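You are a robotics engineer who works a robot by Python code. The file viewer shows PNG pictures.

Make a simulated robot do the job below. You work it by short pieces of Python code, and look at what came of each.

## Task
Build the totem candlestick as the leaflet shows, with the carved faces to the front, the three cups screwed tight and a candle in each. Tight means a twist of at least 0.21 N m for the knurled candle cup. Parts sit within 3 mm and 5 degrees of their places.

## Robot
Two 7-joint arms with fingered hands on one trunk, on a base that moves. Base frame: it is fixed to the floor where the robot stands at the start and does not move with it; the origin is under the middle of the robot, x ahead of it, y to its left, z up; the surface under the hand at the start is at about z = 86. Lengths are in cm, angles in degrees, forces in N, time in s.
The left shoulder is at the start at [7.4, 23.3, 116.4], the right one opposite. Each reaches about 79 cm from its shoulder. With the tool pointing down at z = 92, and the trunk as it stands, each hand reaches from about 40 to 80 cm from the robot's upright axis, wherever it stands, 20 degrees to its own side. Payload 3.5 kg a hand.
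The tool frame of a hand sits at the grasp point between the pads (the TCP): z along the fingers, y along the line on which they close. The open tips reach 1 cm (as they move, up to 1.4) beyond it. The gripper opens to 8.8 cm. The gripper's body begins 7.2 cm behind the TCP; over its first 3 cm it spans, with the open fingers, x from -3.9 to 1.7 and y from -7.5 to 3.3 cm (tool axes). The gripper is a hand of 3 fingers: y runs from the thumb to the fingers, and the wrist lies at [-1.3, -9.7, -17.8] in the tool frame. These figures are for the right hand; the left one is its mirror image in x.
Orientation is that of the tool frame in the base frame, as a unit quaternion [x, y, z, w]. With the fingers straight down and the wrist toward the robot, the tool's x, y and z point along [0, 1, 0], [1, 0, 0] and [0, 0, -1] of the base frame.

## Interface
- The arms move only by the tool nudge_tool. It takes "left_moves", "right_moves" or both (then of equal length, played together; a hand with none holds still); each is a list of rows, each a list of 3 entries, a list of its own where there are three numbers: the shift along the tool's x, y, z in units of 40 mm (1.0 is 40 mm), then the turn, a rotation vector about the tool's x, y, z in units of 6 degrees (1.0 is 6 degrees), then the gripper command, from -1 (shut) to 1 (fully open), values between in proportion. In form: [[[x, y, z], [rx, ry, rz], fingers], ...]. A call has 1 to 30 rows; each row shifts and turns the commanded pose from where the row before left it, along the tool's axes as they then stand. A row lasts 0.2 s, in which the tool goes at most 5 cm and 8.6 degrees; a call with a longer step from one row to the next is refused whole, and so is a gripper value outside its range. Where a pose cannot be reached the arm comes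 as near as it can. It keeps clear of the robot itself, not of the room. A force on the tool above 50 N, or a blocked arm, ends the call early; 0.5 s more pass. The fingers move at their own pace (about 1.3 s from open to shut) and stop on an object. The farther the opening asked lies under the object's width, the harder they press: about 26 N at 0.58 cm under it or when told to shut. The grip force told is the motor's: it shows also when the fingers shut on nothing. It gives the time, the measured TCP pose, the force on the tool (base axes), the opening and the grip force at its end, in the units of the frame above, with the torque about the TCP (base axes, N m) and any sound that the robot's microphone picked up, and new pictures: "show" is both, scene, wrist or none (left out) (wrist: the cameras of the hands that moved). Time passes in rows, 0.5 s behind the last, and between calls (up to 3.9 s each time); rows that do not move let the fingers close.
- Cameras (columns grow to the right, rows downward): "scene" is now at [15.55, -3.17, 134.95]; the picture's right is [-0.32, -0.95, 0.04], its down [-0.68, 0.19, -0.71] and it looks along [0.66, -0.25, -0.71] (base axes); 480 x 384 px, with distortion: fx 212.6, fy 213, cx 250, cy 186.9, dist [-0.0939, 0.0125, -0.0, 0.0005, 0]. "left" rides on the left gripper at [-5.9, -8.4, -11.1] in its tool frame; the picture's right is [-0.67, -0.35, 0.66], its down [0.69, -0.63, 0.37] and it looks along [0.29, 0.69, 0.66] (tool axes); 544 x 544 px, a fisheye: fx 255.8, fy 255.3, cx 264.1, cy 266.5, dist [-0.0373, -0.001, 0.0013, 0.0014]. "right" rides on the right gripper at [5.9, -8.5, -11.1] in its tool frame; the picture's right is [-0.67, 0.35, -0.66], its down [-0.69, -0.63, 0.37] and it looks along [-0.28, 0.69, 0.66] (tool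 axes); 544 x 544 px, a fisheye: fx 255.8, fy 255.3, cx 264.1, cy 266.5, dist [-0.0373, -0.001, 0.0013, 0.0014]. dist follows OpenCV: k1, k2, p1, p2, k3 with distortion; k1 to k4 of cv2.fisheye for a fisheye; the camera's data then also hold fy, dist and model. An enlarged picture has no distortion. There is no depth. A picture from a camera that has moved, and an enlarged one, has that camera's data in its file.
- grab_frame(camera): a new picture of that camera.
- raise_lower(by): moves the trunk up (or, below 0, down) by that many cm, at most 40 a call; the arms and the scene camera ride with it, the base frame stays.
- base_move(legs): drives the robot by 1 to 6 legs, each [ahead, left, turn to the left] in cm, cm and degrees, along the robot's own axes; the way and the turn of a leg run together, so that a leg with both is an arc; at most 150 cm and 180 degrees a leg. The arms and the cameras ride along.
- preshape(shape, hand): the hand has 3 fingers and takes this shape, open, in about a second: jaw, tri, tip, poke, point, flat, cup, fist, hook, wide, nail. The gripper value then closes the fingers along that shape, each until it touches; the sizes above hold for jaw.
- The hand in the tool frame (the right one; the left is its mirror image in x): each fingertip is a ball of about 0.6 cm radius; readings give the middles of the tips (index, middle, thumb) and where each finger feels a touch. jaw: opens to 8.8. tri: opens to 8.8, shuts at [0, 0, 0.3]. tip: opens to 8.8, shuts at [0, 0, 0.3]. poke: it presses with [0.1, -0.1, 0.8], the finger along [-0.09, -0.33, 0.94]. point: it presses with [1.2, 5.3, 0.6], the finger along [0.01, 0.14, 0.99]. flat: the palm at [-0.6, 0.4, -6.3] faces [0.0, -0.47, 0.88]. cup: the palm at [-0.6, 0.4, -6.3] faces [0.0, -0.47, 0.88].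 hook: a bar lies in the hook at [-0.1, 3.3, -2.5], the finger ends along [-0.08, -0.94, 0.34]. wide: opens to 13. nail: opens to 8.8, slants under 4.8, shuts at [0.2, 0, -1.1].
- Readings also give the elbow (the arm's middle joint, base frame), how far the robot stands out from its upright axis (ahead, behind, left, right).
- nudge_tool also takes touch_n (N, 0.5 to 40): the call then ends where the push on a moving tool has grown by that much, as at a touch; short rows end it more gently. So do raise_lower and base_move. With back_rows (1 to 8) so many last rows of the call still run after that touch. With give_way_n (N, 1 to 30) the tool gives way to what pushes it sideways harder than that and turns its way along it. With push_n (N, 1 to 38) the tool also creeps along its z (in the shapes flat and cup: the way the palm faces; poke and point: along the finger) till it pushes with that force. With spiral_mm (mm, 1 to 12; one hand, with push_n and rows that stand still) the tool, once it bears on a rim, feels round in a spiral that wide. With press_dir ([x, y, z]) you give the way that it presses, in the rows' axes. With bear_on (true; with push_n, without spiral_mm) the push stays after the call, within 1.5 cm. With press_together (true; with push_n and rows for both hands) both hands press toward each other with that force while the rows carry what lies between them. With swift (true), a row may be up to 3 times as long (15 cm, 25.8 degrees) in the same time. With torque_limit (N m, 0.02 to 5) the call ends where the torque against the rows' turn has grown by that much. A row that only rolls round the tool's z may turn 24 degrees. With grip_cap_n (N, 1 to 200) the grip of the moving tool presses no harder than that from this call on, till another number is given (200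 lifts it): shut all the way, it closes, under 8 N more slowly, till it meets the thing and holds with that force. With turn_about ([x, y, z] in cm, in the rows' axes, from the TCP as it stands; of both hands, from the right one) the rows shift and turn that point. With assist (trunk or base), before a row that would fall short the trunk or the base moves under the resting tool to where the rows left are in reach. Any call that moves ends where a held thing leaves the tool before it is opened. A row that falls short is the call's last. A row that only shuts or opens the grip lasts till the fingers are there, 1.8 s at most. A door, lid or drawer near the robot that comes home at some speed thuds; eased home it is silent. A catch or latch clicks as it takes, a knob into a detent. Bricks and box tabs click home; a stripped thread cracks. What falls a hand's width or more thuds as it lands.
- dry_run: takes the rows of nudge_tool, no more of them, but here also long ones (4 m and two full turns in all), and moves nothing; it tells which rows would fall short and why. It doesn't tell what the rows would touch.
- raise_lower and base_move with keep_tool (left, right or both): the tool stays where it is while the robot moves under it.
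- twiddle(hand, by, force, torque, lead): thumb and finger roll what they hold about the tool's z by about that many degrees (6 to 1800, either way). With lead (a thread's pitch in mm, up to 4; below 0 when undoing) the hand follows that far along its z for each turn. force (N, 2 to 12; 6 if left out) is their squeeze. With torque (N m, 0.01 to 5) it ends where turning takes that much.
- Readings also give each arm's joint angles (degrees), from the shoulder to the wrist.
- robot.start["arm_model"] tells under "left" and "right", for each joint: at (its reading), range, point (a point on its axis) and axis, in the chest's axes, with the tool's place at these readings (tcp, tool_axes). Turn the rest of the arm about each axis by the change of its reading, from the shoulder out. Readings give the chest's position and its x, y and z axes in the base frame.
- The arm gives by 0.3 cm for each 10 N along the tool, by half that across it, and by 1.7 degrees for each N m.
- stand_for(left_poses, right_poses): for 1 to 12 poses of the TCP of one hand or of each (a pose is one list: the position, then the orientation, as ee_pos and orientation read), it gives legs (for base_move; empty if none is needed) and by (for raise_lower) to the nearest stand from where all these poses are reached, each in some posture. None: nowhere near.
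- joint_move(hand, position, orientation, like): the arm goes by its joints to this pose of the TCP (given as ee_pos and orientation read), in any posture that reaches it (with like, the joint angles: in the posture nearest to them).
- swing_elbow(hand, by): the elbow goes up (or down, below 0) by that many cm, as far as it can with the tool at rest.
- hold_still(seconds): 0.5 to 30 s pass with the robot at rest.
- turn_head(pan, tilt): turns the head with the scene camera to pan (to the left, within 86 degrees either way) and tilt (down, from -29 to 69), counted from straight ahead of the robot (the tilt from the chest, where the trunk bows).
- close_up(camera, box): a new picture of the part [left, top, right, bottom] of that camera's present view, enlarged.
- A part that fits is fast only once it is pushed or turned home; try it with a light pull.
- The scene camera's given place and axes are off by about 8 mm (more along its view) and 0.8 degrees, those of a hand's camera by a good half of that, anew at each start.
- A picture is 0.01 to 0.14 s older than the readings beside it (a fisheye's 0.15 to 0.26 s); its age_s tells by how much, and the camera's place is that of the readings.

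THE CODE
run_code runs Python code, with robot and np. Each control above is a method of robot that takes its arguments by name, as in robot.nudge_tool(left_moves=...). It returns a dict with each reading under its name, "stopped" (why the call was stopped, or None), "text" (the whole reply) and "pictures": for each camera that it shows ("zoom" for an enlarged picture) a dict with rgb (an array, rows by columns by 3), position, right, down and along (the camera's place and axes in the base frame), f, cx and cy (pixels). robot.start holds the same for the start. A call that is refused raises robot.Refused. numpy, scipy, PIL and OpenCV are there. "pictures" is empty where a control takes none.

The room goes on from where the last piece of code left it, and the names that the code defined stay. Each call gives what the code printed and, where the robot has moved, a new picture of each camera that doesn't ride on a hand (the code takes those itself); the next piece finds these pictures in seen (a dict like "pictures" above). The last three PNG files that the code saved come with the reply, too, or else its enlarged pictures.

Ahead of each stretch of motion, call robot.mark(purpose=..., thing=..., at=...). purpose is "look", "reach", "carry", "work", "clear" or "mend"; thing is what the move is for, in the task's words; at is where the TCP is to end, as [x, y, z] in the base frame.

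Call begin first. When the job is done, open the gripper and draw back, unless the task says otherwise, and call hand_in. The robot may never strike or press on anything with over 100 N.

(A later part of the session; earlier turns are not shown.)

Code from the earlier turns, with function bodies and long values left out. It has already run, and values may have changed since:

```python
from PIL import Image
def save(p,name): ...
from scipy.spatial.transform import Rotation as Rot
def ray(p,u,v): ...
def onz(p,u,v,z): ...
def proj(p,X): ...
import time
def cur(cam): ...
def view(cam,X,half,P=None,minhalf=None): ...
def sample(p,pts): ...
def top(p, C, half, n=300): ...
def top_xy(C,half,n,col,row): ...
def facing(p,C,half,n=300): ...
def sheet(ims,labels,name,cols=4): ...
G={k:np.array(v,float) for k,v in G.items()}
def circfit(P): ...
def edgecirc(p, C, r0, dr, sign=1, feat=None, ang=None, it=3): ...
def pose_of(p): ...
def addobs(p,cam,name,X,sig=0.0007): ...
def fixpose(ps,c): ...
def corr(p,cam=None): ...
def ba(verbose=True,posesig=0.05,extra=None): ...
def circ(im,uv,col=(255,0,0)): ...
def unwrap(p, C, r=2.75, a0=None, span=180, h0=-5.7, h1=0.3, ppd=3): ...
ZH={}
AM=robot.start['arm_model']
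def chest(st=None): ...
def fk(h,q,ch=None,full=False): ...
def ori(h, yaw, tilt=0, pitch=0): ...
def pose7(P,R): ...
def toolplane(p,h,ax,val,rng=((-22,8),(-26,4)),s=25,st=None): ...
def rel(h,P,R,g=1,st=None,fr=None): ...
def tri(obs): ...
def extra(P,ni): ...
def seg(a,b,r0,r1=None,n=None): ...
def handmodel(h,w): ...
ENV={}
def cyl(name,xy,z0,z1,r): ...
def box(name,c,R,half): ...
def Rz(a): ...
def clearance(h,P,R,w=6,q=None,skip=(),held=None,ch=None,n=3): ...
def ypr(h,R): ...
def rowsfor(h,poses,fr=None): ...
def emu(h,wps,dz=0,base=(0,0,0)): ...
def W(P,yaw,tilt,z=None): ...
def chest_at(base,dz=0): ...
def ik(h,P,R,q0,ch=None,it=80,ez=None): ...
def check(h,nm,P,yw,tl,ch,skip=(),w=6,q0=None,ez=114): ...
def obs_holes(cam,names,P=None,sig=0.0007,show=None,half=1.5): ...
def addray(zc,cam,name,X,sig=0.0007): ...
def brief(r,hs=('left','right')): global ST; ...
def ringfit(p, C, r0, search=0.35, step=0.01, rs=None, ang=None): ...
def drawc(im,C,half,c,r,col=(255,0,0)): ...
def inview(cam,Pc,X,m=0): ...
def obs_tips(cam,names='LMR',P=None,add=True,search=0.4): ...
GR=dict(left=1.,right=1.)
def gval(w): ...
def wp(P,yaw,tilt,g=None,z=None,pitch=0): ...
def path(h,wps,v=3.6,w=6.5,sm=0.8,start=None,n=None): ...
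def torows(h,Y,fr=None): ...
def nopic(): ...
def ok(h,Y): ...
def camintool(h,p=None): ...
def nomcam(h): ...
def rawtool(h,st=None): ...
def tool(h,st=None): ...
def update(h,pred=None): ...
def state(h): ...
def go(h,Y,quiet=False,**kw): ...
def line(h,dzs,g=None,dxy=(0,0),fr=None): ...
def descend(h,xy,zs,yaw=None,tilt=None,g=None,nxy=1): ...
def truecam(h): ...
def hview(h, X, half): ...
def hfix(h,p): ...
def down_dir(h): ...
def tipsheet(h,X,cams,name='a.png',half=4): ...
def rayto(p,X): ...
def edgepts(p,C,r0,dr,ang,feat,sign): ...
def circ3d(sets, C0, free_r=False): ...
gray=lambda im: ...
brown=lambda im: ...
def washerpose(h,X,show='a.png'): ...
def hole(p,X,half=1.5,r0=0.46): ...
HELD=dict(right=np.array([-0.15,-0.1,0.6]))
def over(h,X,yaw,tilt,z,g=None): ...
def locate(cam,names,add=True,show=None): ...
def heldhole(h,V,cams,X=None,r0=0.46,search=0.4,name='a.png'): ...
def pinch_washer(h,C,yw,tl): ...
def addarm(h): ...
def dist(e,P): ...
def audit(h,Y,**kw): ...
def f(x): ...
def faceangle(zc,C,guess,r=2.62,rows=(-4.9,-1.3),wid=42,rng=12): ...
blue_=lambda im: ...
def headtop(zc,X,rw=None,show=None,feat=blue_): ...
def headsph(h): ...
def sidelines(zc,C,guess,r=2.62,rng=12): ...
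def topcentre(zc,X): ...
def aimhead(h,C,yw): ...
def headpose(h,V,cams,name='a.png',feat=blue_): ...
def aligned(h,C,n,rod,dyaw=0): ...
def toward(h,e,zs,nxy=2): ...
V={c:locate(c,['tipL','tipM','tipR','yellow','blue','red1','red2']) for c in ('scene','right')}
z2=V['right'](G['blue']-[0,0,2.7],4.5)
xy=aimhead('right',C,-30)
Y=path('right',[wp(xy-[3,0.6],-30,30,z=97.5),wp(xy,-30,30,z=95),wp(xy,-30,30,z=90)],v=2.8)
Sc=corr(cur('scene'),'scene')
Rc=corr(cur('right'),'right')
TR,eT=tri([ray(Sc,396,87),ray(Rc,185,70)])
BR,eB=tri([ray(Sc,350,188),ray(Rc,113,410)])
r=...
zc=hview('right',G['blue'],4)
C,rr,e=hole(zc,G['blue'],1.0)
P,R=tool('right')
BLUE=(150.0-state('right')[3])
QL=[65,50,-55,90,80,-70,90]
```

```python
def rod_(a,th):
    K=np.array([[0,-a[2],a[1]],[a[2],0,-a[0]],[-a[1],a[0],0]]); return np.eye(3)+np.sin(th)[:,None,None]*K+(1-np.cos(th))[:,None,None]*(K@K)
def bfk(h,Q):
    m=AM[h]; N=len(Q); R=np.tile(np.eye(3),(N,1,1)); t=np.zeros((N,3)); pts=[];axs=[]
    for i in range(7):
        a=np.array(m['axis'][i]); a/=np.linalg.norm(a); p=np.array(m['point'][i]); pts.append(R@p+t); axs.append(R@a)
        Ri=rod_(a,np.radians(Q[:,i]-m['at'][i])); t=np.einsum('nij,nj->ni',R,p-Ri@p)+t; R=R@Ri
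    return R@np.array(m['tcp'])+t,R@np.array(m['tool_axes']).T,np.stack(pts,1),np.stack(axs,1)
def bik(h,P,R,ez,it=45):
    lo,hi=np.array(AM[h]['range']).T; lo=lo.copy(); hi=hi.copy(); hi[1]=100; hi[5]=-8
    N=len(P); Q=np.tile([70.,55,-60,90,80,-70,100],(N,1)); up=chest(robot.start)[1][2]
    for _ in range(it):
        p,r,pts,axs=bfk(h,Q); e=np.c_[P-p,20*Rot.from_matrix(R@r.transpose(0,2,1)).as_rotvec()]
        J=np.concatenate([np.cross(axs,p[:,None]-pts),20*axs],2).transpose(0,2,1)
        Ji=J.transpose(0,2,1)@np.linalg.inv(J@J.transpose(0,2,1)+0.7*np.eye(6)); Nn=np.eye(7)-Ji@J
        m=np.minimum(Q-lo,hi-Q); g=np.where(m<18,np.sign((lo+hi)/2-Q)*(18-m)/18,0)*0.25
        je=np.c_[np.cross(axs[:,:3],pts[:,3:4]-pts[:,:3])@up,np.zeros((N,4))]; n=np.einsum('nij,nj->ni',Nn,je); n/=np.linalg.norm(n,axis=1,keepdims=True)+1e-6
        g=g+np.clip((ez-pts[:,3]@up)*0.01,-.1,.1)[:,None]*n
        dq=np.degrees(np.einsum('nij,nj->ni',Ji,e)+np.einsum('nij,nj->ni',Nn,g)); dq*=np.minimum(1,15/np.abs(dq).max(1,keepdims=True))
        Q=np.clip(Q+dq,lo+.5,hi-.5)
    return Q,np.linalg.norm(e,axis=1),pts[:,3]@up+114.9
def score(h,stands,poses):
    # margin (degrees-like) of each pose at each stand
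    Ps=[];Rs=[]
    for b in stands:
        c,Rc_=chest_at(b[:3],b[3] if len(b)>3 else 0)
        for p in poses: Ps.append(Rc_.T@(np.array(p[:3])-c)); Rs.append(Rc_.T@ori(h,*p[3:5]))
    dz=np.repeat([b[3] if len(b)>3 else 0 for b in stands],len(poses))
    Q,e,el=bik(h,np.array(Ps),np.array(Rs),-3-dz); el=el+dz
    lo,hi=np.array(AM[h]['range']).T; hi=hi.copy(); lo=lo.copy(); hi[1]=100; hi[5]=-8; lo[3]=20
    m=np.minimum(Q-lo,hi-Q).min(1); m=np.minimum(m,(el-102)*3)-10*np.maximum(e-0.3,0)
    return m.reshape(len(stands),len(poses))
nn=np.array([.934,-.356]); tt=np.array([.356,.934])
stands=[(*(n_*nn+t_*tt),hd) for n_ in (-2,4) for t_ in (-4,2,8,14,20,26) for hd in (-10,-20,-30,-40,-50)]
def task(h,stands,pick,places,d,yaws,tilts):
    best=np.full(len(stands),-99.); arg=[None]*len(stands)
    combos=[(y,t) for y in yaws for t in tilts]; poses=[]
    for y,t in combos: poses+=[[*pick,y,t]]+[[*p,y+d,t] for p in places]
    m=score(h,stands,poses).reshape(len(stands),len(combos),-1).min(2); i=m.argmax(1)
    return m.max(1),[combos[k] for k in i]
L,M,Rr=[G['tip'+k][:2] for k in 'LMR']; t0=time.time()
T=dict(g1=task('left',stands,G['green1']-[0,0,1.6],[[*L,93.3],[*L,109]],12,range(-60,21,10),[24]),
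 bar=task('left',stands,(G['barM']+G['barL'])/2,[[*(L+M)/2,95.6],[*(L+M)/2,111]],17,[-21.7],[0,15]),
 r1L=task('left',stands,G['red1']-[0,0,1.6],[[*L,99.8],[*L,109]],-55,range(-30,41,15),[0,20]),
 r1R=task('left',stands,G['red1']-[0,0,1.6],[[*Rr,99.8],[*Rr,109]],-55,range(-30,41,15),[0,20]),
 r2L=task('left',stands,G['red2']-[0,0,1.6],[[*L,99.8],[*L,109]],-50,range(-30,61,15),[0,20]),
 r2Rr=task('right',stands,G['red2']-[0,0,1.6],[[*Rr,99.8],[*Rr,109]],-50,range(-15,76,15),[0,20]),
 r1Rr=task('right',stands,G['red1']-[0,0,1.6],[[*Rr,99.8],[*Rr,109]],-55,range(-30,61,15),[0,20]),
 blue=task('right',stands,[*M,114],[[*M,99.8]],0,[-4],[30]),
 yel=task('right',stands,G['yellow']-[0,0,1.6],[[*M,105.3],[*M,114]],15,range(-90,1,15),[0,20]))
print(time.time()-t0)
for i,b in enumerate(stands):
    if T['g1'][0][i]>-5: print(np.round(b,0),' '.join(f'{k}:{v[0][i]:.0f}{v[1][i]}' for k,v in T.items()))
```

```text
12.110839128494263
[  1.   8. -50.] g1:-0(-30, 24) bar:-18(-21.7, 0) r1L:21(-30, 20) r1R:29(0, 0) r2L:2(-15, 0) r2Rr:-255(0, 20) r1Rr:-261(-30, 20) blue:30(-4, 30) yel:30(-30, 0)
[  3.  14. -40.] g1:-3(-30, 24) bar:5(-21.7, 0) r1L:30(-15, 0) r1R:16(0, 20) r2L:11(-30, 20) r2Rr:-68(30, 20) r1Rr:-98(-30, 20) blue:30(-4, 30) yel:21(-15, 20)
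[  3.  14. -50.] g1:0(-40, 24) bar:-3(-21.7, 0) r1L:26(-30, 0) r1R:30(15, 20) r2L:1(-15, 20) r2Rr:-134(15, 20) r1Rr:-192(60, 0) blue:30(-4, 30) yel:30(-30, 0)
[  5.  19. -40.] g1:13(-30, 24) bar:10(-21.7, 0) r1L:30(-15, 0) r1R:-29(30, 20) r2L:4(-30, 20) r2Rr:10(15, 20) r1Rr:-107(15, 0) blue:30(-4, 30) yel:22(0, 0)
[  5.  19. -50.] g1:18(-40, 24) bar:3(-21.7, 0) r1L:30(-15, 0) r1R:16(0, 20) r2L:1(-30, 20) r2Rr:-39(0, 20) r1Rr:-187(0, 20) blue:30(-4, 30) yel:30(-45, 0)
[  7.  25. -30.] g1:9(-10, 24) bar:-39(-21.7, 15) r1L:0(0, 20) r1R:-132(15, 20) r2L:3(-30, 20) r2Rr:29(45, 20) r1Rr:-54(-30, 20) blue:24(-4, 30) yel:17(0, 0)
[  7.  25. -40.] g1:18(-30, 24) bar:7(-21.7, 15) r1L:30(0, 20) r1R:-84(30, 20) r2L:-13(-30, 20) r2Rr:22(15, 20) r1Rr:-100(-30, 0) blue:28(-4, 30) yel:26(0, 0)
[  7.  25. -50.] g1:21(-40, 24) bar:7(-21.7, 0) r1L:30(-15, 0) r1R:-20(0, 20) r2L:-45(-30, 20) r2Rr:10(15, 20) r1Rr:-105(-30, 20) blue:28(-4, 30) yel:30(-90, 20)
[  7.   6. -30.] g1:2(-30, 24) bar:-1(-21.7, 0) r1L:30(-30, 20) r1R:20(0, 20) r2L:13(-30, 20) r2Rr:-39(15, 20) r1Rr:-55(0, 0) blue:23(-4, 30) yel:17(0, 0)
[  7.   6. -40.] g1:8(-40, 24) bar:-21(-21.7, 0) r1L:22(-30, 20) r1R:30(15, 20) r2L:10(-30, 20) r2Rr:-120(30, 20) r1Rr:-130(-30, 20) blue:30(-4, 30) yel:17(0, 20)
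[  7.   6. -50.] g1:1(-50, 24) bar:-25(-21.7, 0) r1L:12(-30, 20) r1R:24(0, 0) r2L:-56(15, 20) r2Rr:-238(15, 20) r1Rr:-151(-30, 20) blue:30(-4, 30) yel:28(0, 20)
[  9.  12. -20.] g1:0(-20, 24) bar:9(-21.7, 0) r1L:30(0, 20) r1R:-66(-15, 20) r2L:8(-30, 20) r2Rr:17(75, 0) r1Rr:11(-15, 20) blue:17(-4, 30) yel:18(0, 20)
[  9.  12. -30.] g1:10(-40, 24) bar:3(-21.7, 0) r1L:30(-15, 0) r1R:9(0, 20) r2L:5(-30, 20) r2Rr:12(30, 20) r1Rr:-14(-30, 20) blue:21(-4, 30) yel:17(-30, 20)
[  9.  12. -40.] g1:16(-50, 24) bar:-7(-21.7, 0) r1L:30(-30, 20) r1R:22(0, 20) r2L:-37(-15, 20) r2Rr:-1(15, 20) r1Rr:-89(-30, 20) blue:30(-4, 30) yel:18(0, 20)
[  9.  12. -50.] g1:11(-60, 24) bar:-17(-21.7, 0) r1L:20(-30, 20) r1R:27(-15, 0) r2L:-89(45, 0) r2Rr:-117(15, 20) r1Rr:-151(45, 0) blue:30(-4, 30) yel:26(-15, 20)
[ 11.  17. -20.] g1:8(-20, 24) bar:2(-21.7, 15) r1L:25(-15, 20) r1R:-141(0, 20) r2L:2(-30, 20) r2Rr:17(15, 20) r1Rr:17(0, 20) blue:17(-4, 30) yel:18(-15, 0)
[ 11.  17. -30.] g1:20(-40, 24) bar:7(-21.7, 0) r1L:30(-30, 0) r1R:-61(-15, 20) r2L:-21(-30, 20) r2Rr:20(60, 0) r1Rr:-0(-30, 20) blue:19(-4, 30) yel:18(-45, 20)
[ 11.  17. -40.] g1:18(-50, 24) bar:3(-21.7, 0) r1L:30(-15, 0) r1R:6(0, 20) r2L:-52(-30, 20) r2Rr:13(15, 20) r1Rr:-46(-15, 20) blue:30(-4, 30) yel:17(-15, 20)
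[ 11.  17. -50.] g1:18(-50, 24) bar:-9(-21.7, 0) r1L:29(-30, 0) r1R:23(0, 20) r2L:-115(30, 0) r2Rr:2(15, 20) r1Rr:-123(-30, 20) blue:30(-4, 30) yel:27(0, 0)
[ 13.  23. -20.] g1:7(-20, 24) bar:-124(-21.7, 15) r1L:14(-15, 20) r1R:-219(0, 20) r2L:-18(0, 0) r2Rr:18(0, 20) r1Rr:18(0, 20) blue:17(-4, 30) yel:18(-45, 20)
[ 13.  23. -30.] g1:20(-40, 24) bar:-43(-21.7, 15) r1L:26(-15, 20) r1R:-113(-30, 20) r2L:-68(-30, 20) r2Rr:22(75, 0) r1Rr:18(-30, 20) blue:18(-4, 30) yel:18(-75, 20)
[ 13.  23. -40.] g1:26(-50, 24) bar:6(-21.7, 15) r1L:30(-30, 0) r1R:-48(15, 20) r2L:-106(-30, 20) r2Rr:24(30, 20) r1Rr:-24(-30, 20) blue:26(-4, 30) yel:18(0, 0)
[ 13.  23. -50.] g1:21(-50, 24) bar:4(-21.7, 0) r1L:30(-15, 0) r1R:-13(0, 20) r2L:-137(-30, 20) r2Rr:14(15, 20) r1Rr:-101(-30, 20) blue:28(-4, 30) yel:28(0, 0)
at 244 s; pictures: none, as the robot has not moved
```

```python
stands=[(*(n_*nn+t_*tt),hd,0) for n_ in (-1,1.5,4) for t_ in (17,20,23) for hd in (-34,-39,-44)]
def task2(h,stands,pick,places,yaws,yaws2,tilts):
    a=task(h,stands,pick,[],0,yaws,tilts); out=None
    best=np.full(len(stands),-999.); arg=[None]*len(stands)
    for t in tilts:
        m1=score(h,stands,[[*pick,y,t] for y in yaws]); m2=score(h,stands,[[*p,y,t] for y in yaws2 for p in places]).reshape(len(stands),len(yaws2),-1).min(2)
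        m=np.minimum(m1.max(1),m2.max(1))
        for i in np.where(m>best)[0]: best[i]=m[i]; arg[i]=(yaws[m1[i].argmax()],yaws2[m2[i].argmax()],t)
    return best,arg
ys=list(range(-90,31,15))
T=dict(g1=task('left',stands,G['green1']-[0,0,1.6],[[*L,93.3],[*L,109]],12,range(-50,-9,10),[24]),
 bar=task('left',stands,(G['barM']+G['barL'])/2,[[*(L+M)/2,95.6],[*(L+M)/2,111]],17,[-21.7],[0,10]),
 r1L=task('left',stands,G['red1']-[0,0,1.6],[[*L,99.8],[*L,109]],-55,range(-30,11,15),[0,20]),
 r2Rr=task('right',stands,G['red2']-[0,0,1.6],[[*Rr,99.8],[*Rr,109]],-50,range(0,76,15),[0,20]),
 p1=task2('left',stands,G['pan1']+[0,0,1.2],[[*L,103]],ys,ys,[0]),
 p2=task2('left',stands,G['pan2']+[0,0,1.2],[[*M,109]],ys,ys,[0]),
 p2r=task2('right',stands,G['pan2']+[0,0,1.2],[[*Rr,103]],ys,ys,[0,20]),
 p3=task2('left',stands,G['pan3']+[0,0,1.2],[[*L,103]],ys,ys,[0,20]),
 c1=task2('right',stands,G['cup1'],[[*L,106]],ys,ys,[0]),
 can=task2('right',stands,G['can1']-[0,0,3],[[*L,114],[*M,120]],ys,ys,[0,20]))
for i,b in enumerate(stands): print(np.round(b[:3],0),' '.join(f'{k}:{v[0][i]:.0f}{v[1][i]}'.replace(' ','') for k,v in T.items()))
```

```text
[  5.  16. -34.] g1:-3(-20,24) bar:11(-21.7,0) r1L:30(-15,0) r2Rr:11(15,20) p1:29(30,-45,0) p2:18(15,-90,0) p2r:-16(-30,0,20) p3:-71(30,-90,20) c1:30(15,30,0) can:27(-15,-15,20)
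[  5.  16. -39.] g1:9(-30,24) bar:7(-21.7,0) r1L:30(-15,0) r2Rr:5(15,20) p1:23(30,-45,0) p2:28(-15,-90,0) p2r:-40(-30,0,20) p3:-52(15,-90,20) c1:28(30,30,0) can:25(0,-15,20)
[  5.  16. -44.] g1:9(-40,24) bar:3(-21.7,0) r1L:30(-15,0) r2Rr:-25(15,20) p1:17(30,-45,0) p2:29(0,-90,0) p2r:-61(-15,0,20) p3:-32(15,-90,20) c1:23(30,30,0) can:18(0,-15,20)
[  6.  19. -34.] g1:4(-30,24) bar:13(-21.7,10) r1L:30(0,20) r2Rr:18(15,20) p1:30(30,-45,0) p2:13(0,-75,0) p2r:12(-30,0,20) p3:-76(30,-90,20) c1:30(0,30,0) can:27(-30,-15,20)
[  6.  19. -39.] g1:12(-30,24) bar:10(-21.7,0) r1L:30(-15,0) r2Rr:12(15,20) p1:25(30,-45,0) p2:19(0,-90,0) p2r:-24(-30,0,20) p3:-56(15,-90,20) c1:30(15,30,0) can:25(0,-15,20)
[  6.  19. -44.] g1:16(-40,24) bar:7(-21.7,0) r1L:30(-15,0) r2Rr:5(15,20) p1:19(30,-45,0) p2:29(0,-90,0) p2r:-55(-15,0,20) p3:-36(15,-90,20) c1:29(30,30,0) can:24(0,-30,20)
[  7.  22. -34.] g1:9(-20,24) bar:3(-21.7,10) r1L:30(0,20) r2Rr:24(15,20) p1:30(15,-90,0) p2:5(0,-90,0) p2r:23(-30,0,20) p3:-81(15,-90,20) c1:30(-15,30,0) can:26(-30,-30,20)
[  7.  22. -39.] g1:15(-30,24) bar:12(-21.7,10) r1L:30(-15,0) r2Rr:18(15,20) p1:28(30,-45,0) p2:12(0,-75,0) p2r:3(-30,0,20) p3:-61(15,-90,20) c1:30(0,30,0) can:26(-30,-30,20)
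[  7.  22. -44.] g1:20(-40,24) bar:9(-21.7,0) r1L:30(-15,0) r2Rr:12(15,20) p1:22(30,-45,0) p2:19(-15,-90,0) p2r:-29(-30,-15,20) p3:-41(15,-90,20) c1:30(15,30,0) can:25(0,-30,20)
[  7.  15. -34.] g1:8(-30,24) bar:7(-21.7,0) r1L:30(-15,0) r2Rr:13(15,20) p1:26(30,-45,0) p2:20(0,-90,0) p2r:15(-15,0,20) p3:-46(15,-90,20) c1:28(30,30,0) can:26(-15,0,20)
[  7.  15. -39.] g1:18(-40,24) bar:3(-21.7,0) r1L:30(-15,0) r2Rr:7(15,20) p1:20(30,-90,0) p2:29(-15,-90,0) p2r:-18(-15,0,20) p3:-25(15,-90,20) c1:28(30,30,0) can:27(0,-15,20)
[  7.  15. -44.] g1:13(-40,24) bar:1(-21.7,0) r1L:30(-15,0) r2Rr:1(15,20) p1:17(30,-60,0) p2:27(0,-90,0) p2r:-79(0,0,20) p3:-1(15,-90,20) c1:23(30,30,0) can:21(0,-15,20)
[  9.  18. -34.] g1:11(-30,24) bar:10(-21.7,0) r1L:30(-15,0) r2Rr:19(15,20) p1:30(30,-45,0) p2:15(0,-90,0) p2r:24(-15,0,20) p3:-50(15,-90,20) c1:30(0,30,0) can:26(-30,-15,20)
[  9.  18. -39.] g1:19(-40,24) bar:7(-21.7,0) r1L:30(-15,0) r2Rr:13(15,20) p1:23(30,-45,0) p2:21(0,-90,0) p2r:12(-30,0,20) p3:-30(15,-90,20) c1:30(15,30,0) can:27(-15,-15,20)
[  9.  18. -44.] g1:17(-50,24) bar:3(-21.7,0) r1L:30(-15,0) r2Rr:7(15,20) p1:18(30,-60,0) p2:30(0,-90,0) p2r:-42(0,0,20) p3:-10(15,-90,20) c1:29(30,30,0) can:25(0,-15,20)
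[ 10.  21. -34.] g1:14(-40,24) bar:5(-21.7,10) r1L:30(0,20) r2Rr:24(30,20) p1:29(15,-90,0) p2:8(0,-75,0) p2r:29(-15,0,20) p3:-56(15,-90,20) c1:28(0,30,0) can:27(-30,-15,20)
[ 10.  21. -39.] g1:21(-40,24) bar:7(-21.7,10) r1L:30(-15,0) r2Rr:19(15,20) p1:23(30,-45,0) p2:14(0,-90,0) p2r:20(-15,0,20) p3:-35(15,-90,20) c1:30(0,30,0) can:26(-30,-30,20)
[ 10.  21. -44.] g1:17(-50,24) bar:8(-21.7,0) r1L:30(-15,0) r2Rr:13(15,20) p1:20(30,-45,0) p2:22(-15,-90,0) p2r:8(-30,0,20) p3:-16(15,-90,20) c1:30(15,30,0) can:26(-15,-30,20)
[ 10.  14. -34.] g1:17(-40,24) bar:4(-21.7,0) r1L:30(-15,0) r2Rr:13(30,20) p1:24(30,-60,0) p2:22(0,-90,0) p2r:23(-15,0,20) p3:-19(15,-90,20) c1:23(30,30,0) can:24(-15,0,20)
[ 10.  14. -39.] g1:17(-50,24) bar:1(-21.7,0) r1L:30(-15,0) r2Rr:8(15,20) p1:18(30,-60,0) p2:30(0,-90,0) p2r:13(-15,0,20) p3:-0(15,-90,20) c1:27(30,30,0) can:27(15,0,20)
[ 10.  14. -44.] g1:17(-50,24) bar:-6(-21.7,0) r1L:30(-30,20) r2Rr:2(15,20) p1:17(-45,-90,0) p2:26(0,-60,0) p2r:-30(-30,0,20) p3:21(15,-90,20) c1:24(30,30,0) can:23(0,-15,20)
[ 11.  17. -34.] g1:19(-40,24) bar:8(-21.7,0) r1L:30(-15,0) r2Rr:19(30,20) p1:25(30,-45,0) p2:16(0,-90,0) p2r:26(-15,0,20) p3:-25(15,-90,20) c1:24(0,30,0) can:22(-30,0,20)
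[ 11.  17. -39.] g1:18(-50,24) bar:4(-21.7,0) r1L:30(-15,0) r2Rr:14(30,20) p1:21(30,-60,0) p2:22(0,-90,0) p2r:20(-15,0,20) p3:-2(15,-90,20) c1:29(15,30,0) can:25(-15,-15,20)
[ 11.  17. -44.] g1:20(-50,24) bar:1(-21.7,0) r1L:30(-15,0) r2Rr:9(15,20) p1:17(30,-60,0) p2:29(0,-90,0) p2r:9(-15,0,20) p3:18(0,-90,20) c1:29(30,30,0) can:27(0,-15,20)
[ 12.  20. -34.] g1:21(-40,24) bar:10(-21.7,10) r1L:30(0,20) r2Rr:23(45,20) p1:27(15,-60,0) p2:10(0,-90,0) p2r:30(15,-75,0) p3:-31(15,-90,20) c1:24(0,30,0) can:23(-30,-15,20)
[ 12.  20. -39.] g1:22(-50,24) bar:10(-21.7,0) r1L:30(-15,0) r2Rr:20(30,20) p1:21(15,-60,0) p2:16(-15,-90,0) p2r:26(-15,0,20) p3:-10(0,-90,20) c1:28(0,30,0) can:27(-30,-15,20)
[ 12.  20. -44.] g1:24(-50,24) bar:4(-21.7,0) r1L:30(-15,0) r2Rr:14(15,20) p1:18(30,-60,0) p2:23(-15,-90,0) p2r:17(-15,0,20) p3:13(0,-90,20) c1:30(15,30,0) can:26(-15,-30,20)
at 244 s; pictures: none, as the robot has not moved
```

```python
robot.mark(purpose='carry',thing='blue head, held ready',at=[54,-58,108])
s=state('right')
Y=path('right',[wp(s[:3]+[-0.5,-0.3,2.5],s[3],30),wp([60,-64,97],-28,30),wp([53,-57.5,108],-12,30)],v=3.0,sm=1.0)
q=audit('right',Y,w=5,held=headsph('right'),dry=False)
def basepose(st=None):
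    c,Rc_=chest(st); hd=np.degrees(np.arctan2(-Rc_[0,1],Rc_[1,1])); return np.r_[c[:2]-(Rz(hd)@[1.4,0,0])[:2],hd]
def leg(to):
    b=basepose(); th=to[2]-b[2]; d=Rz(-(b[2]+th/2))@np.r_[np.array(to[:2])-b[:2],0]/np.sinc(np.radians(th)/2/np.pi); return [float(d[0]),float(d[1]),float(th)]
def sweep(lg,hands):
    b=basepose()
    for u in np.linspace(0,1,7):
        th=lg[2]*u; p=np.r_[b[:2],0]+Rz(b[2]+th/2)@np.array([lg[0]*u,lg[1]*u,0])*np.sinc(np.radians(th)/2/np.pi); out=[]
        for h,(P,R,held) in hands.items():
            P2=p+Rz(th)@(P-np.r_[b[:2],0]); out.append((P2.round().tolist(),clearance(h,P2,Rz(th)@R,7,held=held,n=1)))
        print(p[:2].round(1),'n',round(p[:2]@nn,1),out)
for k in ('left arm','right arm'): ENV.pop(k,None)
lg=leg((8.5,20,-39)); print(basepose(),lg)
sweep(lg,dict(left=(*tool('left'),None),right=(Y[-1][:3],ori('right',*Y[-1][3:6]),headsph('right'))))
print(ok('right',Y)); nopic()
```

```text
right 13 rows; end q [ 61. 111. -56. 104. 113. -43.  63.] e 0.0 elbow [ 15. -76. 125.] [(3.3, 'cam', 'leaflet', 0), (3.7, 'held', 'leaflet', 8), (5.2, 'fing', 'leaflet', 8), (7.1, 'body', 'table', 0), (8.1, 'body', 'leaflet', 4), (9.8, 'fore', 'leaflet', 0)]
[ -7.52 -27.49  14.58] [5.827236119673434, 51.66945281972088, -53.57820877298078]
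[ -7.5 -27.5] n 2.8 [([33.0, 9.0, 111.0], [(16.4, 'fing', 'can3')]), ([53.0, -58.0, 108.0], [(6.4, 'fing', 'leaflet')])]
[ -8.1 -18.9] n -0.8 [([37.0, 11.0, 111.0], [(14.9, 'fing', 'can3')]), ([47.0, -58.0, 108.0], [(12.1, 'fing', 'leaflet')])]
[ -7.3 -10.2] n -3.2 [([42.0, 12.0, 111.0], [(13.3, 'fing', 'can2')]), ([41.0, -57.0, 108.0], [(15.7, 'held', 'rodR')])]
[-5.2 -1.8] n -4.2 [([47.0, 12.0, 111.0], [(12.2, 'fing', 'can1')]), ([35.0, -56.0, 108.0], [(13.9, 'held', 'rodR')])]
[-1.8  6.1] n -3.8 [([52.0, 12.0, 111.0], [(11.5, 'fing', 'can1')]), ([30.0, -54.0, 108.0], [(13.3, 'held', 'rodR')])]
[ 2.8 13.5] n -2.2 [([57.0, 11.0, 111.0], [(12.1, 'fing', 'can1')]), ([25.0, -50.0, 108.0], [(12.5, 'held', 'yellow')])]
[ 8.5 20. ] n 0.8 [([62.0, 9.0, 111.0], [(12.0, 'fing', 'can1')]), ([20.0, -47.0, 108.0], [(12.5, 'held', 'yellow')])]
True
at 245 s; pictures: scene, none.png
```

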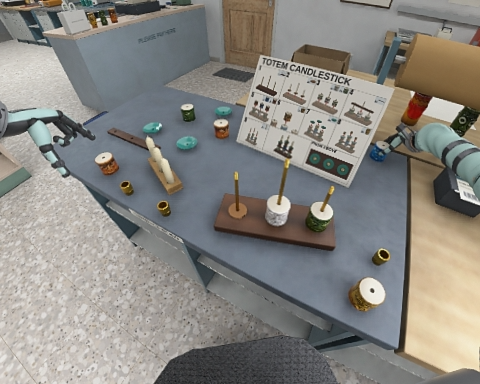

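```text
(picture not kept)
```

```python
for end in [wp([53,-57.5,101],-12,30),wp([55,-60,102],-12,30),wp([55,-59,103],0,30),wp([56,-61,104],5,30)]:
    Y=path('right',[wp(s[:3]+[-0.5,-0.3,2.5],s[3],30),wp([61,-64.5,96],-25,30),end],v=3.0,sm=1.0)
    q=audit('right',Y,w=5,held=headsph('right'),dry=False)
```

```text
right 11 rows; end q [ 53. 108. -58. 106. 102. -31.  65.] e 0.0 elbow [ 16. -76. 124.] [(3.3, 'cam', 'leaflet', 0), (3.3, 'held', 'leaflet', 7), (4.2, 'fing', 'leaflet', 8), (7.2, 'body', 'table', 0), (7.8, 'body', 'leaflet', 7), (9.8, 'fore', 'leaflet', 0)]
right 11 rows; end q [ 53. 106. -57.  98. 113. -34.  53.] e 0.0 elbow [ 17. -76. 123.] [(3.3, 'cam', 'leaflet', 0), (3.8, 'held', 'leaflet', 8), (4.9, 'fing', 'leaflet', 9), (7.1, 'body', 'table', 0), (8.4, 'body', 'leaflet', 4), (9.8, 'fore', 'leaflet', 0)]
right 11 rows; end q [ 50. 103. -51.  91. 133. -42.  30.] e 0.0 elbow [ 18. -75. 122.] [(3.3, 'cam', 'leaflet', 0), (3.4, 'held', 'leaflet', 8), (3.9, 'fing', 'leaflet', 8), (7.2, 'body', 'table', 0), (7.3, 'body', 'leaflet', 8), (9.8, 'fore', 'leaflet', 0)]
right 12 rows; end q [ 50. 100. -47.  81. 143. -53.  19.] e 0.0 elbow [ 19. -75. 121.] [(3.3, 'cam', 'leaflet', 0), (4.4, 'held', 'leaflet', 8), (4.7, 'fing', 'leaflet', 10), (7.2, 'body', 'table', 0), (7.9, 'body', 'leaflet', 9), (9.8, 'fore', 'leaflet', 0)]
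at 245 s; pictures: none, as the robot has not moved
```

```python
Y=path('right',[wp(s[:3]+[-0.5,-0.3,2.5],s[3],30),wp([63,-65,102],-18,30)],v=3.0,sm=1.0)
q=audit('right',Y,w=5,held=headsph('right'),dry=False); ENV.pop('left arm')
sweep(lg,dict(left=(*tool('left'),None),right=(Y[-1][:3],ori('right',*Y[-1][3:6]),headsph('right'))))
if q[1]<98 and ok('right',Y):
    r=go('right',Y)
    if not r['stopped']:
        robot.mark(purpose='reach',thing='green head for the left rod',at=[62,9,111])
        r=brief(robot.base_move(legs=[leg((8.5,20,-39))])); update('left'); update('right'); print(basepose())
```

```text
right 8 rows; end q [ 57.  91. -52.  71. 117. -47.  47.] e 0.0 elbow [ 22. -73. 118.] [(3.3, 'cam', 'leaflet', 0), (5.2, 'held', 'leaflet', 7), (7.2, 'body', 'table', 0), (7.3, 'fing', 'leaflet', 5), (8.4, 'body', 'leaflet', 4), (9.8, 'fore', 'leaflet', 0)]
[ -7.5 -27.5] n 2.8 [([33.0, 9.0, 111.0], [(16.4, 'fing', 'can3')]), ([63.0, -65.0, 102.0], [(5.2, 'held', 'leaflet')])]
[ -8.1 -18.9] n -0.8 [([37.0, 11.0, 111.0], [(14.9, 'fing', 'can3')]), ([56.0, -67.0, 102.0], [(9.5, 'held', 'leaflet')])]
[ -7.3 -10.2] n -3.2 [([42.0, 12.0, 111.0], [(13.3, 'fing', 'can2')]), ([48.0, -68.0, 102.0], [(9.8, 'held', 'coasters')])]
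[-5.2 -1.8] n -4.2 [([47.0, 12.0, 111.0], [(12.2, 'fing', 'can1')]), ([41.0, -67.0, 102.0], [(12.4, 'fing', 'coasters')])]
[-1.8  6.1] n -3.8 [([52.0, 12.0, 111.0], [(11.5, 'fing', 'can1')]), ([34.0, -66.0, 102.0], [(11.2, 'held', 'cup3')])]
[ 2.8 13.5] n -2.2 [([57.0, 11.0, 111.0], [(12.1, 'fing', 'can1')]), ([27.0, -63.0, 102.0], [(9.8, 'held', 'cup3')])]
[ 8.5 20. ] n 0.8 [([62.0, 9.0, 111.0], [(12.0, 'fing', 'can1')]), ([20.0, -59.0, 102.0], [(8.3, 'held', 'yellow')])]
t 249.0 stopped: None
  > right joints allow a turn about the tool's z of: [90.0, -60.0]
right [ 62.87 -64.78 101.86] ypr [-18.38  29.99  -0.21] F [-0.4, -0.2, -1.1] T [-0.02, 0.0, 0.0] w 4.69 14.7 q [57.1, 92.8, -53.9, 74.0, 115.4, -45.1, 49.1] elb [21.51, -74.26, 118.77]
    {'right_touch': [[0.52, 2.5, 0.23], [-0.87, 2.25, 0.33], [0.07, -2.92, 0.3]]}
chest [-6.26, -27.19, 115.12] base [-7.42, -27.41, 14.7] trunk [-22.7, 22.8]
   est [ 62.92 -64.91 101.94] off target [-0.08  0.09 -0.06] [-0.2  -0.03 -0.16]
t 252.4 stopped: None
left [ 61.97   8.87 110.93] ypr [-45.75  20.19  -0.12] F [-0.1, -0.3, 0.1] T [-0.01, -0.02, 0.0] w 8.2 0.2 q [62.8, 90.6, -33.0, 117.8, 113.9, -74.3, 70.1] elb [55.87, 48.82, 120.41]
right [ 19.51 -58.34 101.85] ypr [-72.82  30.11  -0.1 ] F [-0.5, 0.5, -1.6] T [-0.03, -0.02, 0.01] w 4.66 14.1 q [57.1, 92.8, -53.8, 74.0, 115.5, -45.1, 48.9] elb [-11.51, -30.04, 118.94]
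    {'right_touch': [[0.47, 2.5, 0.27], [-0.95, 2.43, 0.42], [0.0, -2.89, 0.33]]}
chest [10.2, 19.62, 115.24] base [9.32, 20.55, -40.0] trunk [-22.9, 22.6]
[  9.13  20.52 -39.92]
at 253 s; pictures: scene
```

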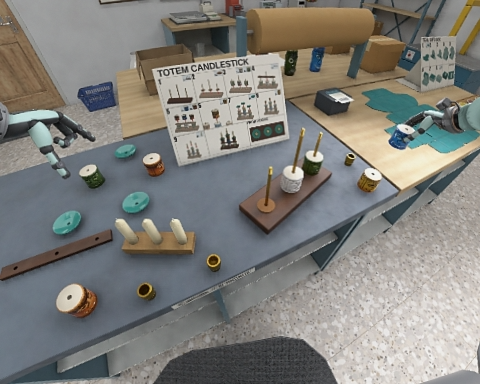

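```python
LM=['tipL','tipM','tipR','yellow','red1','red2','green1','pan2','pan1','pan3']
V={c:locate(c,LM) for c in ('scene','left')}
ba(['tipL','tipM','tipR','green1','red1','red2','pan1','pan2','pan3','cup1','cup2','cup3'],extra=extra,posesig=0.09)
V={c:locate(c,LM,add=False) for c in ('scene','left')}
ims=[];lab=[]
for cam,k,g in [('scene','green1',164),('left','green1',164),('scene','red1',231),('left','red1',231),('scene','red2',226),('scene','yellow',160)]:
    zc=V[cam](G[k]-[0,0,2.7],4.5); ZH[cam,k]=zc; im,a0=unwrap(zc,G[k],r=2.62); ims.append(im); lab.append(f'{cam} {k} {a0:.0f}')
    print(cam,k,round(a0),faceangle(zc,G[k],g) if abs(a0-g)<30 else '',sidelines(zc,G[k],g-90) if abs(a0-g+90)<50 else '')
sheet(ims,lab,'a.png',2)
```

```text
scene located by [('tipL', 0.01), ('tipM', 0.01), ('tipR', 0.0), ('yellow', 0.01), ('red1', 0.02), ('red2', 0.01), ('green1', 0.01), ('pan2', 0.01), ('pan1', 0.02), ('pan3', 0.01)] shift [ 0.06 -0.05 -0.02] [-0.02 -0.   -0.02]
left located by [('tipL', 0.02), ('red1', 0.02), ('pan2', 0.01), ('pan1', 0.01)] shift [-0.01 -0.19 -0.07] [0.   0.05 0.04]
scene [-0.52  0.45  0.39] [-0.43  0.21  0.23] sd [0.04 0.04 0.05] [0.07 0.07 0.1 ]
left [ 0.03 -0.04  0.22] [-0.2  -0.25  0.13] sd [0.05 0.05 0.05] [0.06 0.07 0.09]
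right [-0.02  0.23 -0.53] [-0.25 -0.12 -0.26] sd [0.05 0.05 0.06] [0.06 0.07 0.1 ]
cup1 [43.63 14.83 89.71] sd [0.07 0.08 0.13]
cup2 [38.    0.93 89.71] sd [0.07 0.06 0.13]
cup3 [ 30.39 -54.03  89.71] sd [0.08 0.09 0.13]
green1 [85.94  9.08 91.51] sd [0.09 0.07 0.1 ]
pan1 [75.81 21.19 86.51] sd [0.08 0.08 0.11]
pan2 [67.74  4.16 86.51] sd [0.07 0.06 0.11]
pan3 [91.92 -4.6  86.51] sd [0.1  0.07 0.11]
red1 [75.67 -7.25 91.51] sd [0.07 0.06 0.1 ]
red2 [52.15 26.23 91.51] sd [0.07 0.08 0.1 ]
tipL [ 39.12 -18.78 102.87] sd [0.05 0.05 0.1 ]
tipM [ 38.34 -28.75 108.37] sd [0.06 0.05 0.1 ]
tipR [ 37.56 -38.72 102.87] sd [0.06 0.05 0.1 ]
cost 96.14416709255836 n 287 worst [('right', 'footL', np.float64(1.8)), ('right', 'c4', np.float64(1.6)), ('left', 'tipR', np.float64(1.2)), ('left', 'red1', np.float64(1.1)), ('scene', 'c4', np.float64(1.1))] pose noise 0.148
scene located by [('tipL', 0.0), ('tipM', 0.01), ('tipR', 0.0), ('yellow', 0.01), ('red1', 0.01), ('red2', 0.0), ('green1', 0.0), ('pan2', 0.01), ('pan1', 0.01), ('pan3', 0.01)] shift [ 0.03 -0.02  0.01] [ 0.    0.   -0.01]
left located by [('tipL', 0.01), ('red1', 0.01), ('pan2', 0.01), ('pan1', 0.01)] shift [-0.02 -0.05  0.01] [0.01 0.03 0.  ]
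scene green1 179 (np.float64(164.3), np.float64(0.66), 179) 
left green1 172 (np.float64(158.9), np.float64(0.09), 172) 
scene red1 163  (np.float64(140.6), np.float64(9.25), np.float64(-1.15))
left red1 134  (np.float64(140.5), np.float64(9.25), np.float64(-0.96))
scene red2 207 (np.float64(225.8), np.float64(0.52), 207) 
scene yellow 91  (np.float64(69.1), np.float64(9.25), np.float64(-1.48))
at 265 s; pictures: a.png
```

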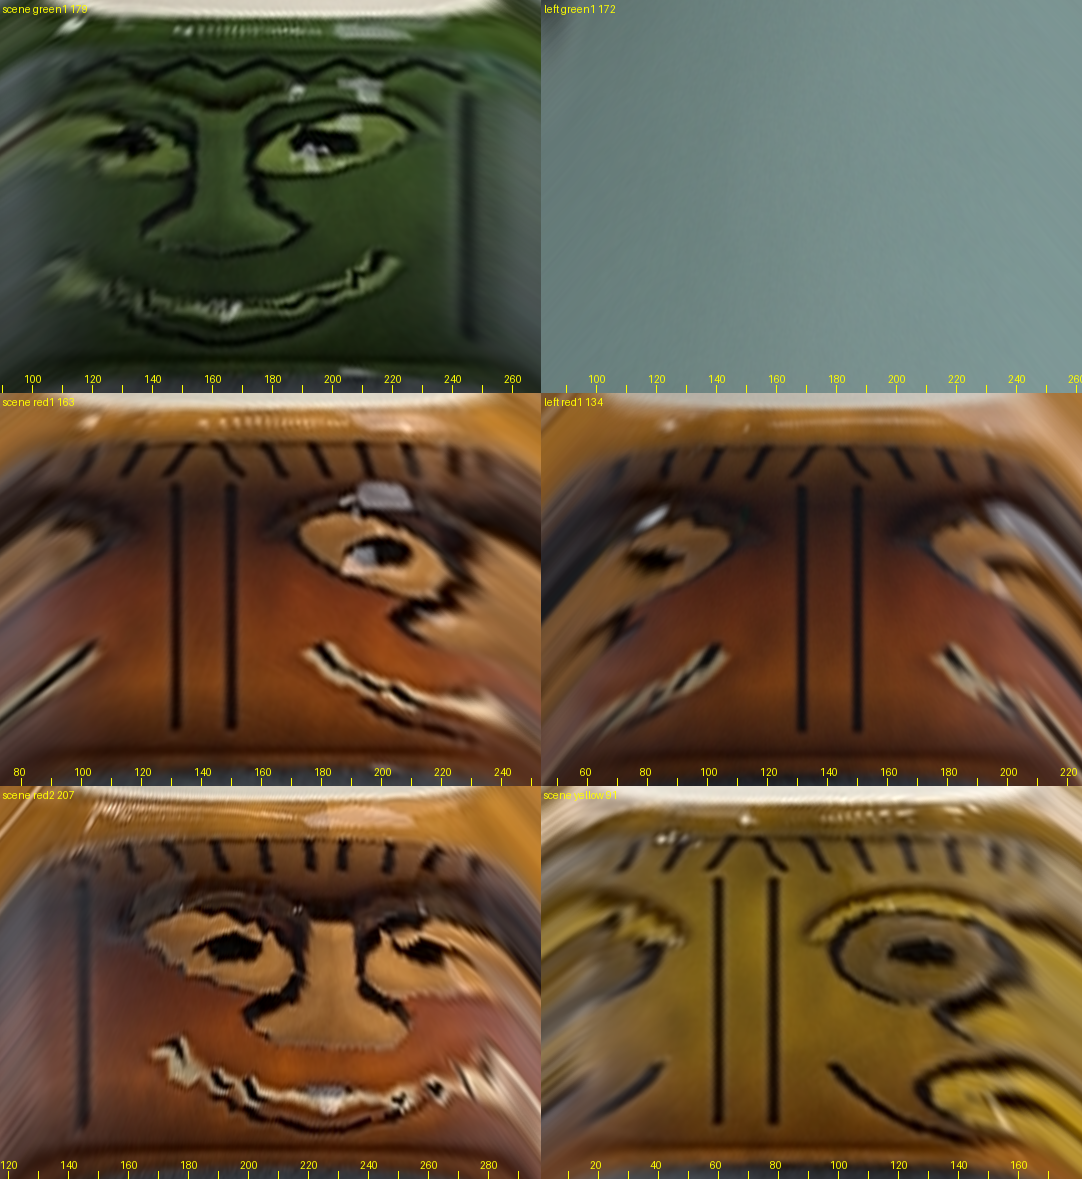

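```python
FRONT=np.degrees(np.arctan2(*(G['tipL']-G['tipR'])[[1,0]]))+90; TZ=86.0
for s_ in 'LMR': cyl('rod'+s_,G['tip'+s_],88,G['tip'+s_][2],0.4)
for k in ['green1','red1','red2','yellow']: cyl(k,G[k],86,91.6,2.85)
for k in ['cup1','cup2','cup3']: cyl(k,G[k],86,89.8,1.45)
def go2(Yl,Yr,**kw):
    r=robot.nudge_tool(left_moves=torows('left',Yl),right_moves=torows('right',Yr),**kw); brief(r)
    for h,Y in (('left',Yl),('right',Yr)):
        GR[h]=float(Y[-1][6]); update(h,None if r['stopped'] else (Y[-1][:3],ori(h,*Y[-1][3:6]))); print('   est',h,tool(h)[0],'off',tool(h)[0]-Y[-1][:3])
    return r
def ok2(Yl,Yr):
    t=robot.dry_run(left_moves=torows('left',Yl),right_moves=torows('right',Yr))['text']
    if not t.startswith('every row'): print('DRY:',t[:400]); return False
    return True
robot.mark(purpose='reach',thing='green head for the left rod',at=[*map(float,G['green1'][:2]),90])
r=brief(robot.preshape(shape='jaw',hand='left'),['left']); update('left')
wl=[wp(G['green1']+[-5,2,0],-39,24,gval(7.2),z=103),wp(G['green1'],-38,25,z=95.5)]; wr=[wp([24,-42,110],-8,30)]
N=max(len(path('left',wl)),len(path('right',wr))); Yl=path('left',wl,n=N); Yr=path('right',wr,n=N)
q=audit('left',Yl,dry=False); audit('right',Yr,w=5,held=headsph('right'),dry=False)
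Y3=path('left',[wp(G['green1'],-38,25,z=90),wp(G['green1'],-38,25,z=100),wp([62,-4,109],-32,25),wp(G['tipL'],-26.7,25,z=109),wp(G['tipL'],-26.7,25,z=93.3)],start=Yl[-1]); audit('left',Y3,skip=('green1','rodL'),dry=False,q=q,w=5)
if ok2(Yl,Yr): r=go2(Yl,Yr)
zc=hview('left',G['green1'],3.5); C,rr,e=hole(zc,G['green1'],1.0); print(C-G['green1'],rr,e)
sheet([zc['rgb'],cur('right')['rgb']],['',''],'a.png')
```

```text
t 265.7 stopped: None
left [ 62.03   8.96 110.87] ypr [-45.76  20.34  -0.19] F [-0.1, -0.6, 0.2] T [0.0, -0.04, 0.02] w 7.9 0.1 q [62.8, 90.5, -33.0, 117.8, 113.9, -74.3, 70.0] elb [55.87, 48.82, 120.41]
chest [10.26, 19.55, 115.17] base [9.3, 20.53, -40.0] trunk [-22.9, 22.6]
left 13 rows; end q [ 61.  60. -35.  51. 112. -68.  20.] e 0.0 elbow [ 59.  37. 110.] [(3.0, 'fing', 'green1', 12), (6.8, 'body', 'green1', 12), (10.1, 'fing', 'pan3', 12), (10.4, 'fing', 'pan1', 12), (11.7, 'fing', 'can1', 1), (12.4, 'body', 'table', 12)]
right 13 rows; end q [  55.   75.  -17.   71.  150. -109.   24.] e 0.0 elbow [ -6. -32. 114.] [(7.8, 'held', 'yellow', 1), (10.6, 'fing', 'yellow', 0), (11.1, 'held', 'cup3', 0), (11.4, 'held', 'rodR', 12), (12.1, 'fing', 'rodR', 12), (13.9, 'held', 'stackR', 10)]
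left 27 rows; end q [ 87.  23. -77. 102.  66. -97. 153.] e 0.0 elbow [ 53.  15. 111.] [(1.1, 'body', 'rodL', 25), (3.5, 'fing', 'base', 26), (3.6, 'body', 'green1', 2), (5.3, 'fing', 'stackM', 25), (5.9, 'cam', 'rodL', 26), (6.9, 'fore', 'can3', 26)]
t 269.9 stopped: None
  > left joints allow a turn about the tool's z of: [20.0, -80.0]
  > right joints allow a turn about the tool's z of: [120.0, -20.0]
left [86.    9.12 95.56] ypr [-37.87  25.12   0.46] F [-0.2, 0.3, -0.8] T [0.0, 0.02, 0.03] w 7.3 0.1 q [61.1, 60.5, -34.0, 51.7, 112.0, -68.5, 21.0] elb [59.07, 37.58, 109.74]
right [ 24.19 -41.95 109.84] ypr [-8.24 29.88  0.35] F [0.3, -0.1, -1.6] T [-0.01, -0.01, -0.02] w 4.46 13.8 q [64.7, 84.4, -39.8, 71.6, 158.9, -96.7, 12.6] elb [-7.46, -31.74, 118.5]
    {'right_touch': [[0.45, 2.56, 0.25], [-0.83, 2.43, 0.47], [-0.01, -2.87, 0.25]]}
chest [10.25, 19.62, 115.17] base [9.3, 20.54, -40.0] trunk [-22.9, 22.6]
   est left [86.    9.05 95.57] off [ 0.06 -0.03  0.07]
   est right [ 24.1  -42.02 109.92] off [ 0.1  -0.02 -0.08]
[-0.01 -0.11  0.  ] 0.46538505228243643 0.0005387815362720705
at 270 s; pictures: scene, a.png
```

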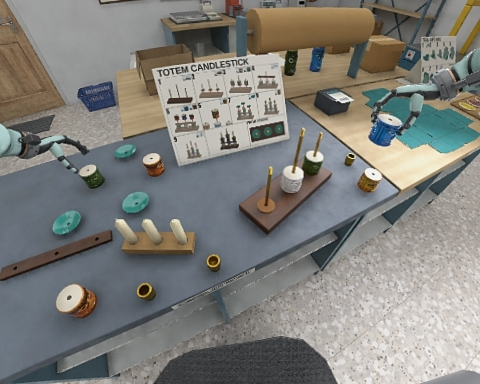

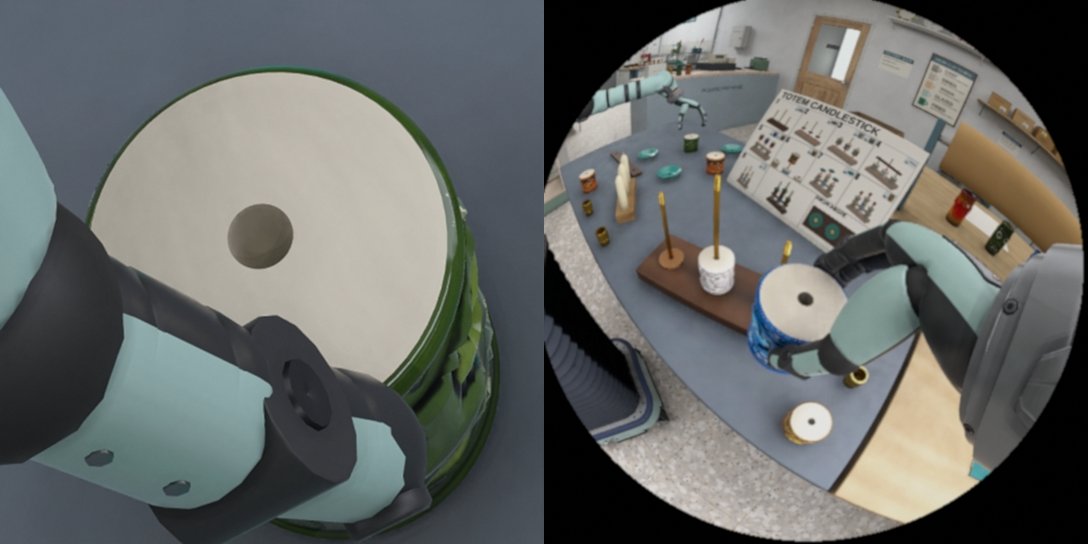

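```python
def grabhead(h,k,C,yw,tl,feat=blue_):
    xy=aimhead(h,C,yw); Y=path(h,[wp(xy,yw,tl,z=94.3),wp(xy,yw,tl,z=89.9)],v=2.4)
    if not ok(h,Y): return False
    r=go(h,Y)
    if r['stopped']: return False
    r=go(h,line(h,[0]*5,g=-1),grip_cap_n=14)
    zc=hview(h,G[k],4); C,rr,e=hole(zc,G[k],1.0); P,R=tool(h); HELD[h]=R.T@(C-P); print(C,round(rr,3),round(e,4),HELD[h])
    good=r[h+'_gripper_force']>10 and all(t is not None for t in r.get(h+'_touch',[None]))
    if good: ENV.pop(k)
    return good
if grabhead('left','green1',C,-38,25):
    ywp=state('left')[3]+FRONT-164.2; P=tool('left')[0]
    robot.mark(purpose='carry',thing='green head for the left rod',at=[*map(float,G['tipL'][:2]),93.3])
    Y=path('left',[wp(P+[-2,-0.5,9],-38,25),wp([62,-4,109],-32,25),over('left',G['tipL']+[5,3,0],ywp,25,109.4),over('left',G['tipL'],ywp,25,108.8)],v=3.2,sm=1.0)
    q=audit('left',Y,w=5,held=headsph('left'),dry=False)
    if ok('left',Y):
        r=go('left',Y)
        LM=['tipL','tipM','tipR','yellow','red1','red2','pan2','pan1','pan3']
        V={c:locate(c,LM) for c in ('scene','left','right')}
        C,n=headpose('left',V,['left','right']); print(G['tipL']-(C-5.5*n))
```

```text
t 272.0 stopped: None
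  > left joints allow a turn about the tool's z of: [20.0, -80.0]
left [85.99  8.92 89.91] ypr [-38.16  24.56  -0.39] F [0.3, -0.2, 0.6] T [-0.02, 0.0, 0.0] w 7.31 0.1 q [57.4, 56.1, -33.0, 47.6, 109.6, -62.7, 13.9] elb [58.77, 36.59, 107.17]
chest [10.25, 19.62, 115.16] base [9.3, 20.53, -40.0] trunk [-22.9, 22.6]
   est [86.09  8.98 89.91] off target [-0.02 -0.04  0.01] [-0.1  -0.27 -0.21]
t 274.2 stopped: None
  > left joints allow a turn about the tool's z of: [20.0, -80.0]
left [85.99  8.91 89.9 ] ypr [-38.21  24.7   -0.34] F [0.6, 0.0, 0.3] T [0.03, -0.03, 0.04] w 4.97 14.2 q [57.4, 56.1, -32.9, 47.6, 109.6, -62.7, 13.8] elb [58.77, 36.59, 107.17]
    {'left_mean force': [-0.12, -0.03, -0.19], 'left_touch': [[-0.35, 2.43, 0.3], [1.0, 2.28, 0.22], [0.05, -3.02, 0.26]]}
chest [10.26, 19.61, 115.16] base [9.3, 20.53, -40.0] trunk [-22.9, 22.6]
   est [86.08  8.96 89.91] off target [-0.01 -0.03 -0.  ] [-0.05 -0.03 -0.05]
[85.88  9.03 91.51] 0.466 0.0006 [-0.72 -0.19 -1.42]
left 23 rows; end q [ 103.   28.  -66.  102.   90. -106.  150.] e 0.0 elbow [ 53.  15. 121.] [(2.0, 'held', 'rodL', 22), (5.5, 'fing', 'rodL', 22), (6.8, 'held', 'rodM', 22), (7.4, 'body', 'table', 0), (7.8, 'fing', 'rodM', 22), (8.0, 'fing', 'pan3', 0)]
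t 279.7 stopped: None
  > left joints allow a turn about the tool's z of: [200.0, -60.0]
left [ 39.35 -18.73 108.9 ] ypr [-26.59  25.35   0.31] F [-0.2, 1.0, -1.0] T [-0.02, -0.02, 0.02] w 4.75 14.2 q [103.8, 29.2, -67.0, 103.3, 90.4, -105.2, 151.2] elb [53.47, 15.64, 121.79]
    {'left_touch': [[-0.48, 2.33, 0.29], [0.87, 2.29, 0.28], [-0.01, -2.95, 0.26]]}
chest [10.21, 19.49, 115.11] base [9.3, 20.53, -40.0] trunk [-22.9, 22.6]
   est [ 39.37 -18.77 108.86] off target [0.05 0.06 0.06] [0.19 0.28 0.19]
scene located by [('tipM', 0.01), ('tipR', 0.01), ('yellow', 0.01), ('red1', 0.01), ('red2', 0.0), ('pan2', 0.0), ('pan1', 0.0), ('pan3', 0.01)] shift [ 0.02 -0.02  0.  ] [ 0.    0.   -0.01]
left located by [('tipM', 0.0), ('tipR', 0.0)] shift [-0.07 -0.05  0.03] [-0.02  0.02 -0.03]
right located by [('tipL', 0.01), ('tipM', 0.0), ('tipR', 0.01), ('yellow', 0.01)] shift [0.11 0.07 0.07] [ 0.02 -0.05 -0.05]
left 52 2.51 (array([ 39.21, -18.68, 110.57]), array([2.89, 2.79]), np.float64(0.0034080346740767986))
right 44 2.412 (array([ 40.12, -17.8 , 110.08]), array([32.38, 31.46]), np.float64(0.023260290894288216))
top [ 39.22 -18.69 110.56] tilt [2.14 2.24] 0.0108 bottom [ 39.01 -18.9  105.07] in tool [-0.72 -0.17 -1.54]
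[ 0.11  0.12 -2.2 ]
at 280 s; pictures: scene, a.png
```

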